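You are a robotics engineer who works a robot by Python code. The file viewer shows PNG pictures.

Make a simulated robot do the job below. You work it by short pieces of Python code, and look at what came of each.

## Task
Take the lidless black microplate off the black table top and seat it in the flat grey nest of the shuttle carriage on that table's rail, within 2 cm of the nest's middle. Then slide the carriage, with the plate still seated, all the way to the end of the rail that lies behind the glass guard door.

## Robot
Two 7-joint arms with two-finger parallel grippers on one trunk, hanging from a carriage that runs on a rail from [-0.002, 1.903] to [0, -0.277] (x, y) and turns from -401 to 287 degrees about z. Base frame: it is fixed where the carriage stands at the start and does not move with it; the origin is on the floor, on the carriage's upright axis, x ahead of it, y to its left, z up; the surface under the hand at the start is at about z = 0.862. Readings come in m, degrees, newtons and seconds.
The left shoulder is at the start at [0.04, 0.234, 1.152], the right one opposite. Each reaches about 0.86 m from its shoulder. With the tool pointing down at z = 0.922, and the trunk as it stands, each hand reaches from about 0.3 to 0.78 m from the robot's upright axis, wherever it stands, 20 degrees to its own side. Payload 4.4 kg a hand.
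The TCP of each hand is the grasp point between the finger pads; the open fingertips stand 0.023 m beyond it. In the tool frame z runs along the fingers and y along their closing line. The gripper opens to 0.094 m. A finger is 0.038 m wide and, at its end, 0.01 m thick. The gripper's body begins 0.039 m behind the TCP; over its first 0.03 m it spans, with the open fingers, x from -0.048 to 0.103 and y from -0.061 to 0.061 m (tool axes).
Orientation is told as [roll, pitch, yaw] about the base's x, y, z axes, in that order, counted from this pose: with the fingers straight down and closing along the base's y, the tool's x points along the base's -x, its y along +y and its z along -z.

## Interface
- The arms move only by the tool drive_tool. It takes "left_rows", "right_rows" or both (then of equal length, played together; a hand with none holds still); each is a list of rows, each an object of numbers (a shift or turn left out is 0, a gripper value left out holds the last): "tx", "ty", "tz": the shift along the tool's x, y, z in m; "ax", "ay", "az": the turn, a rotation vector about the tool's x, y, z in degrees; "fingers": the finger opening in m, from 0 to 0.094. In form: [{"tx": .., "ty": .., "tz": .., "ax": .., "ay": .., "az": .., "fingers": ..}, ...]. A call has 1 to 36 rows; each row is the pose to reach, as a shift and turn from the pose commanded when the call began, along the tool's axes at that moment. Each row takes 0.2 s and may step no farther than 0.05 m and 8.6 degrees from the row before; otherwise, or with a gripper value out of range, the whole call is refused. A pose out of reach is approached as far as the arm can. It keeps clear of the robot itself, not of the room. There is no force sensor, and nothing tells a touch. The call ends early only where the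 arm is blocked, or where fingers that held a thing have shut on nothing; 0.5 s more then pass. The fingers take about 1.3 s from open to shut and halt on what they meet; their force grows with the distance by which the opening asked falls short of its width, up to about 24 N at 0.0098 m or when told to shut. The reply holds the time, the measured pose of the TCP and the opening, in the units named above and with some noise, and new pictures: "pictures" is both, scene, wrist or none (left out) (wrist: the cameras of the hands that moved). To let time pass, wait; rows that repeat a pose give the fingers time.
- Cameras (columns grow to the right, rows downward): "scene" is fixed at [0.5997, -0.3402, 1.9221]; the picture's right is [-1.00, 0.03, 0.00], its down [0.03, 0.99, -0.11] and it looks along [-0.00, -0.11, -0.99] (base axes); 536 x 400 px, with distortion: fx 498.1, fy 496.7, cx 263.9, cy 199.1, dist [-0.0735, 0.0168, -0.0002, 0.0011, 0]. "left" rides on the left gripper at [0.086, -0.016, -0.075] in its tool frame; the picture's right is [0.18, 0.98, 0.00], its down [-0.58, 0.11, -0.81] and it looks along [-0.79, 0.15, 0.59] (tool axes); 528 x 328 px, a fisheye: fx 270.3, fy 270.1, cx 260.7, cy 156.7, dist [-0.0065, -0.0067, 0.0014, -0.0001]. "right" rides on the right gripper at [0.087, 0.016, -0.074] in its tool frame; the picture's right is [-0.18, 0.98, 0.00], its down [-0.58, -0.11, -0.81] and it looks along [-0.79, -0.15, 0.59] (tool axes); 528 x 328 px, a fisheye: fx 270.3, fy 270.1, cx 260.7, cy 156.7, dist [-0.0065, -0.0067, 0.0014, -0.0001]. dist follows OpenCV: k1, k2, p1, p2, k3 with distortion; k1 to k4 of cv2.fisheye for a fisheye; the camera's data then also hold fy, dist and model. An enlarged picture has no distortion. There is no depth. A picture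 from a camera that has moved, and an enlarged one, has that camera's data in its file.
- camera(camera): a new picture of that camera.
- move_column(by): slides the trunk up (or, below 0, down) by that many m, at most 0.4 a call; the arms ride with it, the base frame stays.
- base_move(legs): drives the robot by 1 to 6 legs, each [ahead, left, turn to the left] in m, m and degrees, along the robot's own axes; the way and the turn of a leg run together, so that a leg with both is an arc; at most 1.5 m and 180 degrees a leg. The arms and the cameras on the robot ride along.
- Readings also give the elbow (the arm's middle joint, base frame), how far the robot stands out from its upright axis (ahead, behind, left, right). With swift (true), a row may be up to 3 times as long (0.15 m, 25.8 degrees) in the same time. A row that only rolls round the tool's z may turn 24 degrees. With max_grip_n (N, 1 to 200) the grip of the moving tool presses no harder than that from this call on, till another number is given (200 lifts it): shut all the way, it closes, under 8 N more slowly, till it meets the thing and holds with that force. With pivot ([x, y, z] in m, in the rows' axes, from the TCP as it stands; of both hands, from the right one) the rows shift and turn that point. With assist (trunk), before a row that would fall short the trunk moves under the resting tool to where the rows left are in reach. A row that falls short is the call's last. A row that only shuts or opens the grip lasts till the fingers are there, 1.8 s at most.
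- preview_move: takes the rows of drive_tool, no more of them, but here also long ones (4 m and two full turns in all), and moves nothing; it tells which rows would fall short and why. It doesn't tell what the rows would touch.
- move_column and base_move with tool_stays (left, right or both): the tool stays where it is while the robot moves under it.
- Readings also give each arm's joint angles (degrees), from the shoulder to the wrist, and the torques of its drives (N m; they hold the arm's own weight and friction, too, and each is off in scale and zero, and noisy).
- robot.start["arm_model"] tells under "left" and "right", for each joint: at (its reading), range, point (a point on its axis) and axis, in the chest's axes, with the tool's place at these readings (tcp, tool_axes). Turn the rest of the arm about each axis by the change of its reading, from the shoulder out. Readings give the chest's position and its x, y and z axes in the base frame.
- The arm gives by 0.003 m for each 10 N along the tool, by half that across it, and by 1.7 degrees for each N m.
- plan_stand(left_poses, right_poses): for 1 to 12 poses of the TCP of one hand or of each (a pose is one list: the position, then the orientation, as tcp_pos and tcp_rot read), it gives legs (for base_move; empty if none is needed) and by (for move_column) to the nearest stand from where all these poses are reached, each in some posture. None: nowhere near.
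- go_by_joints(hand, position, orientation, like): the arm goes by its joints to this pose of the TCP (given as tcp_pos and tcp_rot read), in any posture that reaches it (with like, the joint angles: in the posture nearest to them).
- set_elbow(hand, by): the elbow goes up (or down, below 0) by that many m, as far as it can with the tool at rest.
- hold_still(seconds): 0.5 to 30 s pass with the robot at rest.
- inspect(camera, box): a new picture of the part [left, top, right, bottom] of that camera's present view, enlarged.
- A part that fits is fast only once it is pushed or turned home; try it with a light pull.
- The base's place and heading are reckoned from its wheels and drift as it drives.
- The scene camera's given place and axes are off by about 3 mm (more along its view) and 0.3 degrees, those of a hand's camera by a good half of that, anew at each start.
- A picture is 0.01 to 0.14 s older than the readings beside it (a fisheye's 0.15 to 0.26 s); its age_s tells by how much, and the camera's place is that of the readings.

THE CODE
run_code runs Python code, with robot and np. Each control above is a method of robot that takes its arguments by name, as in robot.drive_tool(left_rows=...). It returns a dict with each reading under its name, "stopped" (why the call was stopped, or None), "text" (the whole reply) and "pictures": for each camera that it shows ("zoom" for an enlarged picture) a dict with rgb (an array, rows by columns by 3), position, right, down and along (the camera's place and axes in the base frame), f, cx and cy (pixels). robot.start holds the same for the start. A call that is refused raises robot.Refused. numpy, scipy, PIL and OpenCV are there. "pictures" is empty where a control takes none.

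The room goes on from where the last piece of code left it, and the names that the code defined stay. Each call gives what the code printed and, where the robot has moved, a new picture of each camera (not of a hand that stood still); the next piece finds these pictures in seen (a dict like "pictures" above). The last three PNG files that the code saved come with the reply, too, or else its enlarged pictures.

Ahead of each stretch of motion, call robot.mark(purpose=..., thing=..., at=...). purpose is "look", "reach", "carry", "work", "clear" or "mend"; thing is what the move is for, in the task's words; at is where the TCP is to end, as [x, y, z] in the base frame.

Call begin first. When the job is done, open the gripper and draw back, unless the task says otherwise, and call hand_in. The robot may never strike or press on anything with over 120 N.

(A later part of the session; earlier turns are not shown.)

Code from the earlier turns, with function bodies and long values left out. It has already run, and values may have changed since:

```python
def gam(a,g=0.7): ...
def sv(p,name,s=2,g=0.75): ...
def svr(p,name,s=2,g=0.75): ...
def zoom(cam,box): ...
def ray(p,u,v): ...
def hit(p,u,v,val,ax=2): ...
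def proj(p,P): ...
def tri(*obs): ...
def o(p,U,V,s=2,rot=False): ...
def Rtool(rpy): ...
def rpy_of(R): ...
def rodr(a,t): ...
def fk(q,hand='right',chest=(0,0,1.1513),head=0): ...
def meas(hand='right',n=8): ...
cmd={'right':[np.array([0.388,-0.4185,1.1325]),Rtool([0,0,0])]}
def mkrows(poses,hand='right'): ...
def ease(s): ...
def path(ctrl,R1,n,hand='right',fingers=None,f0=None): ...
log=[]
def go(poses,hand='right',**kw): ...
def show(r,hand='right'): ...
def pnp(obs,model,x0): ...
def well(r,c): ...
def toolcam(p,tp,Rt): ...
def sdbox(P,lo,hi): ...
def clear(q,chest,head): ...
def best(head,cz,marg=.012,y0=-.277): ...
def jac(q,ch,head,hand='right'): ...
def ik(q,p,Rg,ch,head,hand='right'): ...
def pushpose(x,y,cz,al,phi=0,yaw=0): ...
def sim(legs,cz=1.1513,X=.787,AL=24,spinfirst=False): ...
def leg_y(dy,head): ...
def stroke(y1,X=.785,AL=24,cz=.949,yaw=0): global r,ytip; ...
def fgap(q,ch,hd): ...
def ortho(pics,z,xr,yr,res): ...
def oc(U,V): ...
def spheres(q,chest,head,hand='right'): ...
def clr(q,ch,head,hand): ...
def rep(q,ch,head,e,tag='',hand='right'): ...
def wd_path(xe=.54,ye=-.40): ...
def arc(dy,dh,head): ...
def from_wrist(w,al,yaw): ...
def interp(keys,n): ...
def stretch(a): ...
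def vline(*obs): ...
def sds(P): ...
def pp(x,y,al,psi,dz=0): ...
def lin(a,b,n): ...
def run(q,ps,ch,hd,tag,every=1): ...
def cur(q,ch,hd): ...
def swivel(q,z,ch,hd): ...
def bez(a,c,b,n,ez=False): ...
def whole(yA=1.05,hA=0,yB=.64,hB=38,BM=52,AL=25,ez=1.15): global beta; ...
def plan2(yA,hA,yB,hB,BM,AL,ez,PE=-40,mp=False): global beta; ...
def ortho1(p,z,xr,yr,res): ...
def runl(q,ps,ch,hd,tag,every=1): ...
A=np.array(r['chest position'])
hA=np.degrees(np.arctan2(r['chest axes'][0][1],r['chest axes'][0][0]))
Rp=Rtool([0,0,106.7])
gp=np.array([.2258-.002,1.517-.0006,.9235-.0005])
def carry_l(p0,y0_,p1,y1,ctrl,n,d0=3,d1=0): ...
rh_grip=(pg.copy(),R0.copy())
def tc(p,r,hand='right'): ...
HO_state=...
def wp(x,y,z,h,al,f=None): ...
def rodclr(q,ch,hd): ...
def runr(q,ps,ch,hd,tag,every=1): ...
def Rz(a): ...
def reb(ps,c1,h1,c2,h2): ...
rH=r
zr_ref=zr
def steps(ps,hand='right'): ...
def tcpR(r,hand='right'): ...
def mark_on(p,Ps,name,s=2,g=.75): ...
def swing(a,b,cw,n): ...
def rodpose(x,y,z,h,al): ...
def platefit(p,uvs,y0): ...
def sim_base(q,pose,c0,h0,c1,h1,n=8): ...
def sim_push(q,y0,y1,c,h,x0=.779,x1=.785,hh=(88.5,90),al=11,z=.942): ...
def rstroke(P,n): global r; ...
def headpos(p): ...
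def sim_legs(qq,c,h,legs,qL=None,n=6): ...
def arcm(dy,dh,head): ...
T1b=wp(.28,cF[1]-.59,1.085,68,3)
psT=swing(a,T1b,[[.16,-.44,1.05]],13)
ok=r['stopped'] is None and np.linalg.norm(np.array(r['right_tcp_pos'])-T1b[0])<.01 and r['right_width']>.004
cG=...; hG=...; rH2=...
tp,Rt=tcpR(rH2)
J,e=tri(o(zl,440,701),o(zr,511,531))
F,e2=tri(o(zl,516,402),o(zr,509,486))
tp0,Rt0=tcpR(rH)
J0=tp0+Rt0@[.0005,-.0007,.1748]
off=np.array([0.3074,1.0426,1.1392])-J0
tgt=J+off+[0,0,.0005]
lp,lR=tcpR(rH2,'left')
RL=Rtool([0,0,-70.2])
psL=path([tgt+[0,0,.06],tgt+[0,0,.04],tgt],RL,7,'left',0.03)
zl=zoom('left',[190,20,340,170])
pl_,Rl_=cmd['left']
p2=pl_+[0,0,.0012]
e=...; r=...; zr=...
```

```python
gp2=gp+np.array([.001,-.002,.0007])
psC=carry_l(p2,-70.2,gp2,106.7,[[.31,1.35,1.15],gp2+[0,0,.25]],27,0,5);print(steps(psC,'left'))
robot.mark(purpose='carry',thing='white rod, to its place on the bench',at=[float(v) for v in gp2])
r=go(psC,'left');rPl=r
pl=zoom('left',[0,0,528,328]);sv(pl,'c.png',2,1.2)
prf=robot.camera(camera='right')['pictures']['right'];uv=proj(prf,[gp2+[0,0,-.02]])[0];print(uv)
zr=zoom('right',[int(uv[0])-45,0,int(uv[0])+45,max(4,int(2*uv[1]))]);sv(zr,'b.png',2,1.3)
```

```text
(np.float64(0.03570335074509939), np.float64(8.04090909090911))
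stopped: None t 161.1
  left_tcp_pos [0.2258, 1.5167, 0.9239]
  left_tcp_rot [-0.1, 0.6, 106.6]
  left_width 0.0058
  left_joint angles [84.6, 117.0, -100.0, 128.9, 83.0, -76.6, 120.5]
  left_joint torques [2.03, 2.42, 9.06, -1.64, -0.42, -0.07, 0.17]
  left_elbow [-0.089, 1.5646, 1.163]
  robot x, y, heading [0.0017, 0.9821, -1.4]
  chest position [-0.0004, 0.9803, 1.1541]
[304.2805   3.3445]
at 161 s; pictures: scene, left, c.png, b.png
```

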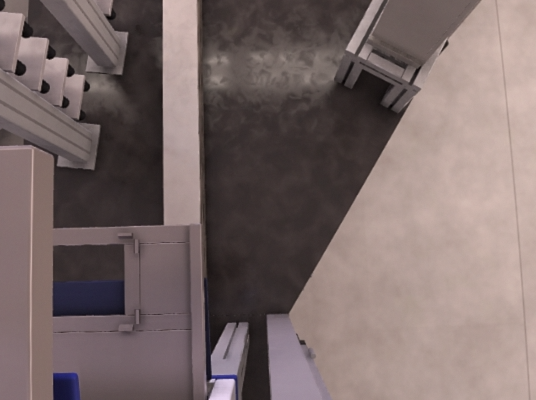

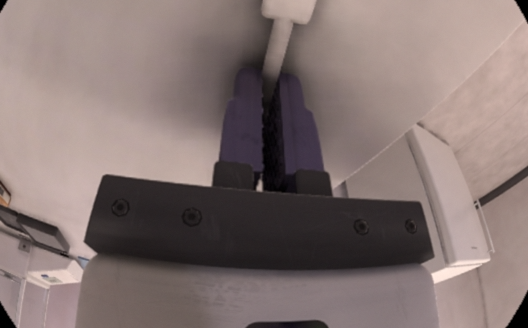

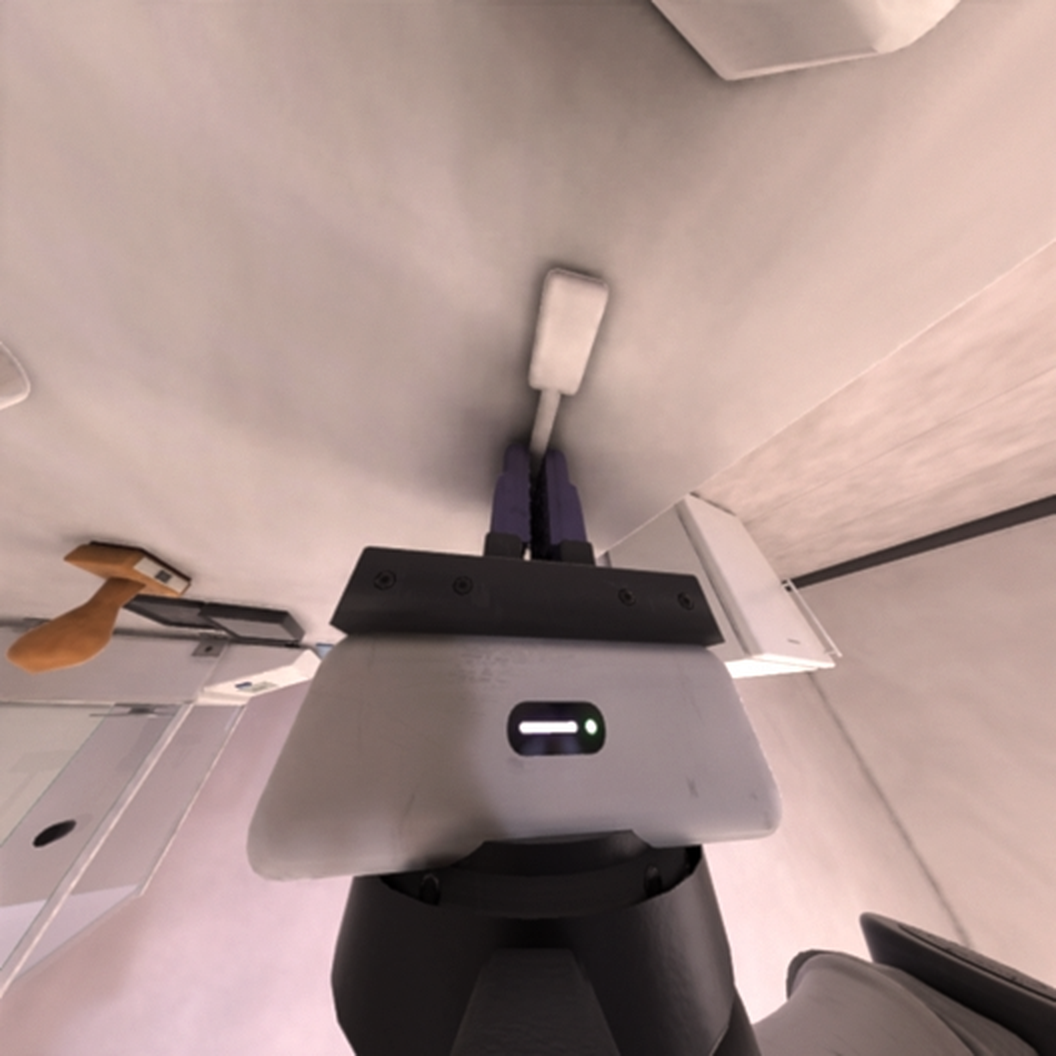

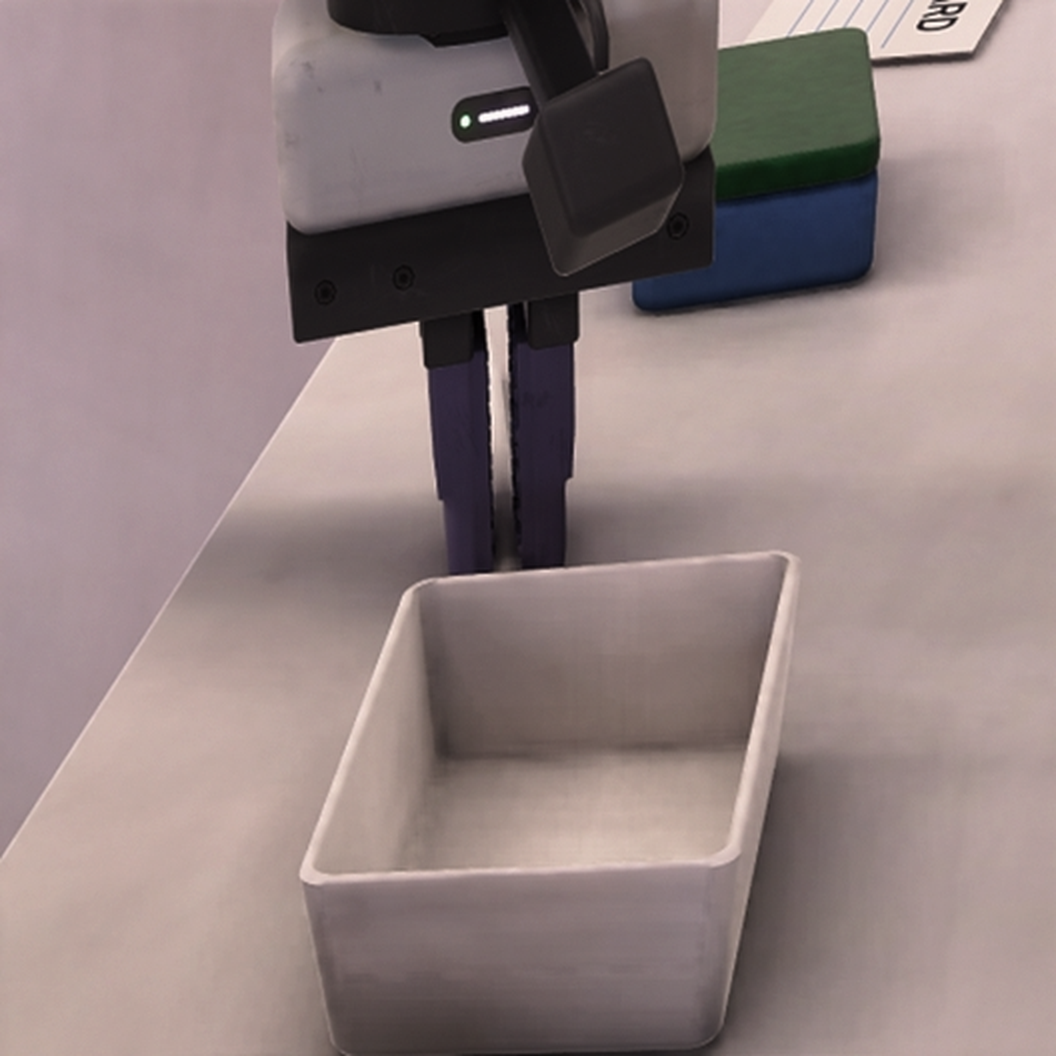

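```python
pl_,Rl_=cmd['left'];up=pl_+[0,0,.14]
robot.mark(purpose='clear',thing='white rod',at=[float(v) for v in up])
r=go([(pl_,Rl_,0.03)]+path([up],Rl_,6,'left',0.07),'left');rEnd=r
pl=zoom('left',[130,0,400,200]);sv(pl,'c.png',2,1.3)
mark_on(pl,[[.191,1.633,.904],[.248,1.444,.904]],'c.png',2,1.3)
pr=zoom('right',[0,0,528,328]);sv(pr,'b.png',2)
print(r['right_width'],r['left_width'])
```

```text
stopped: None t 163.6
  left_tcp_pos [0.2252, 1.5154, 1.0613]
  left_tcp_rot [0.2, 0.1, 106.5]
  left_width 0.0696
  left_joint angles [88.7, 117.6, -76.7, 129.3, 98.3, -99.2, 120.4]
  left_joint torques [1.48, 2.98, 10.49, -1.55, -0.06, 0.13, 0.08]
  left_elbow [-0.092, 1.5611, 1.1686]
  robot x, y, heading [0.0017, 0.9821, -1.4]
  chest position [-0.0016, 0.979, 1.1591]
0.0601 0.0696
at 164 s; pictures: scene, left, c.png, b.png
```

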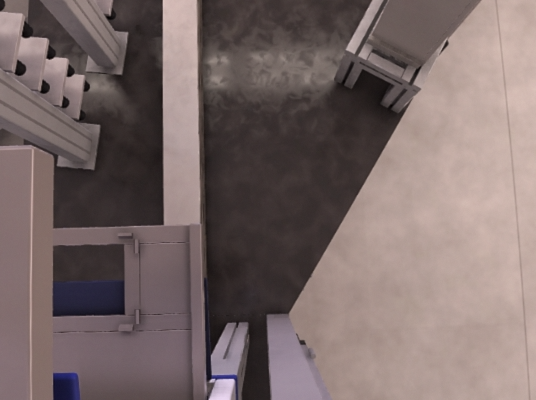

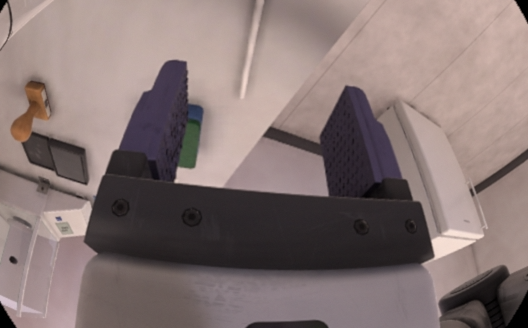

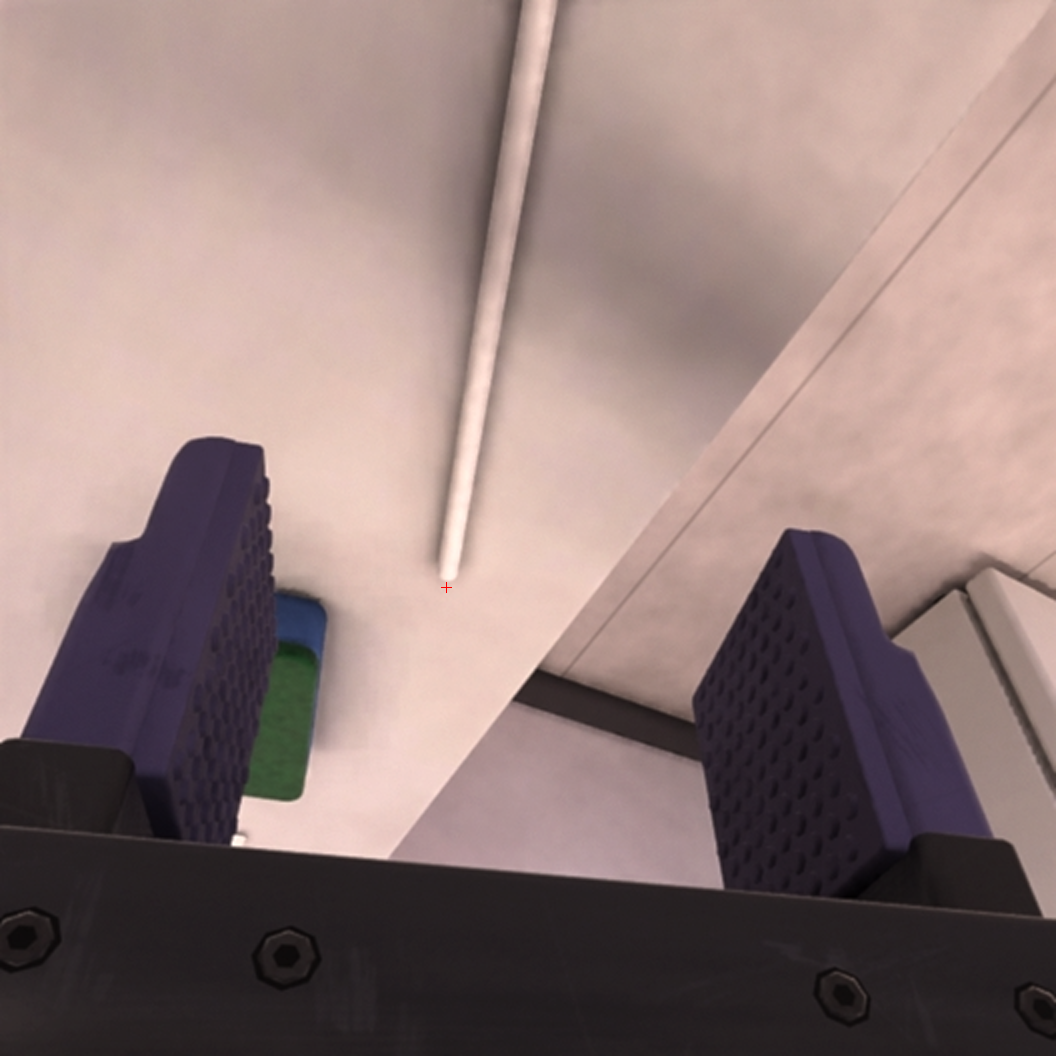

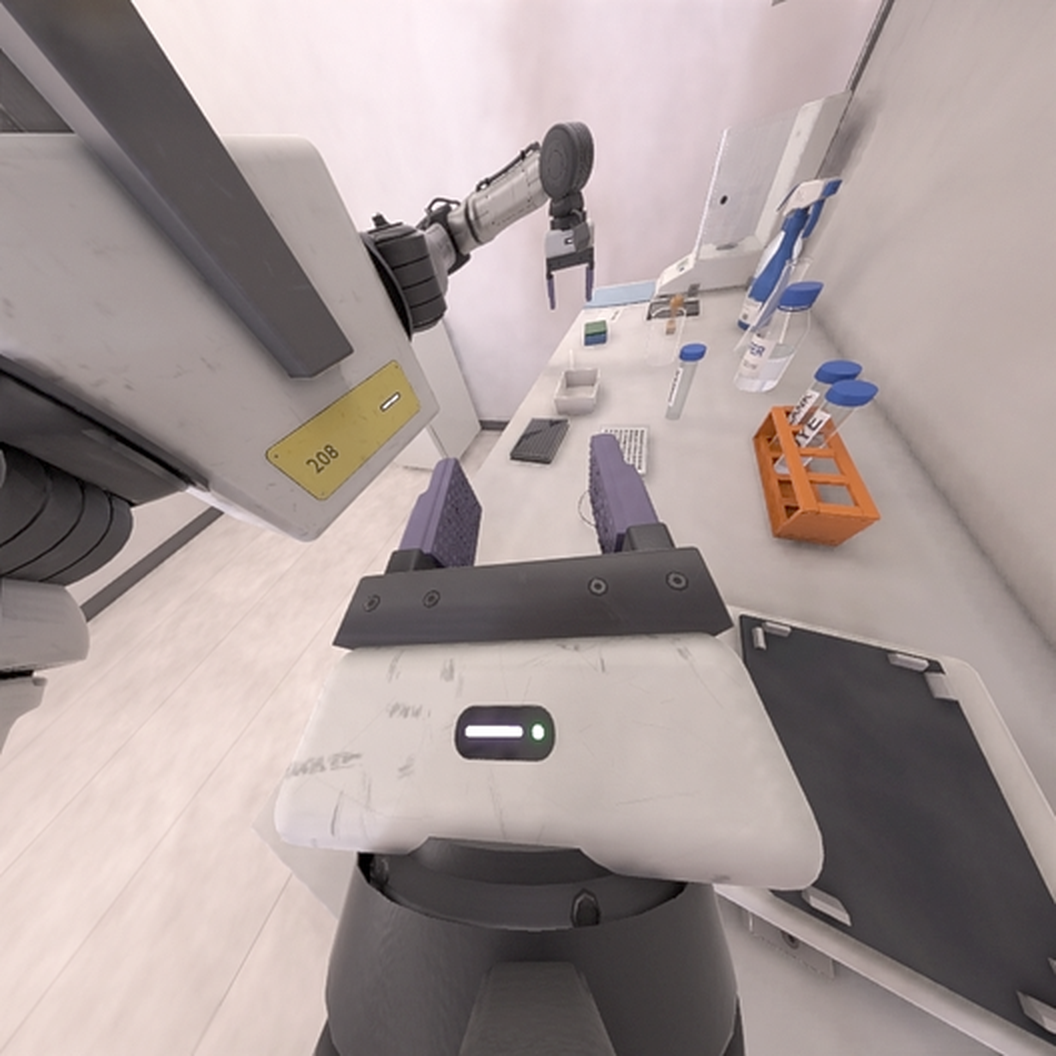

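Request:
hand_in()

```text
Handed in.
```

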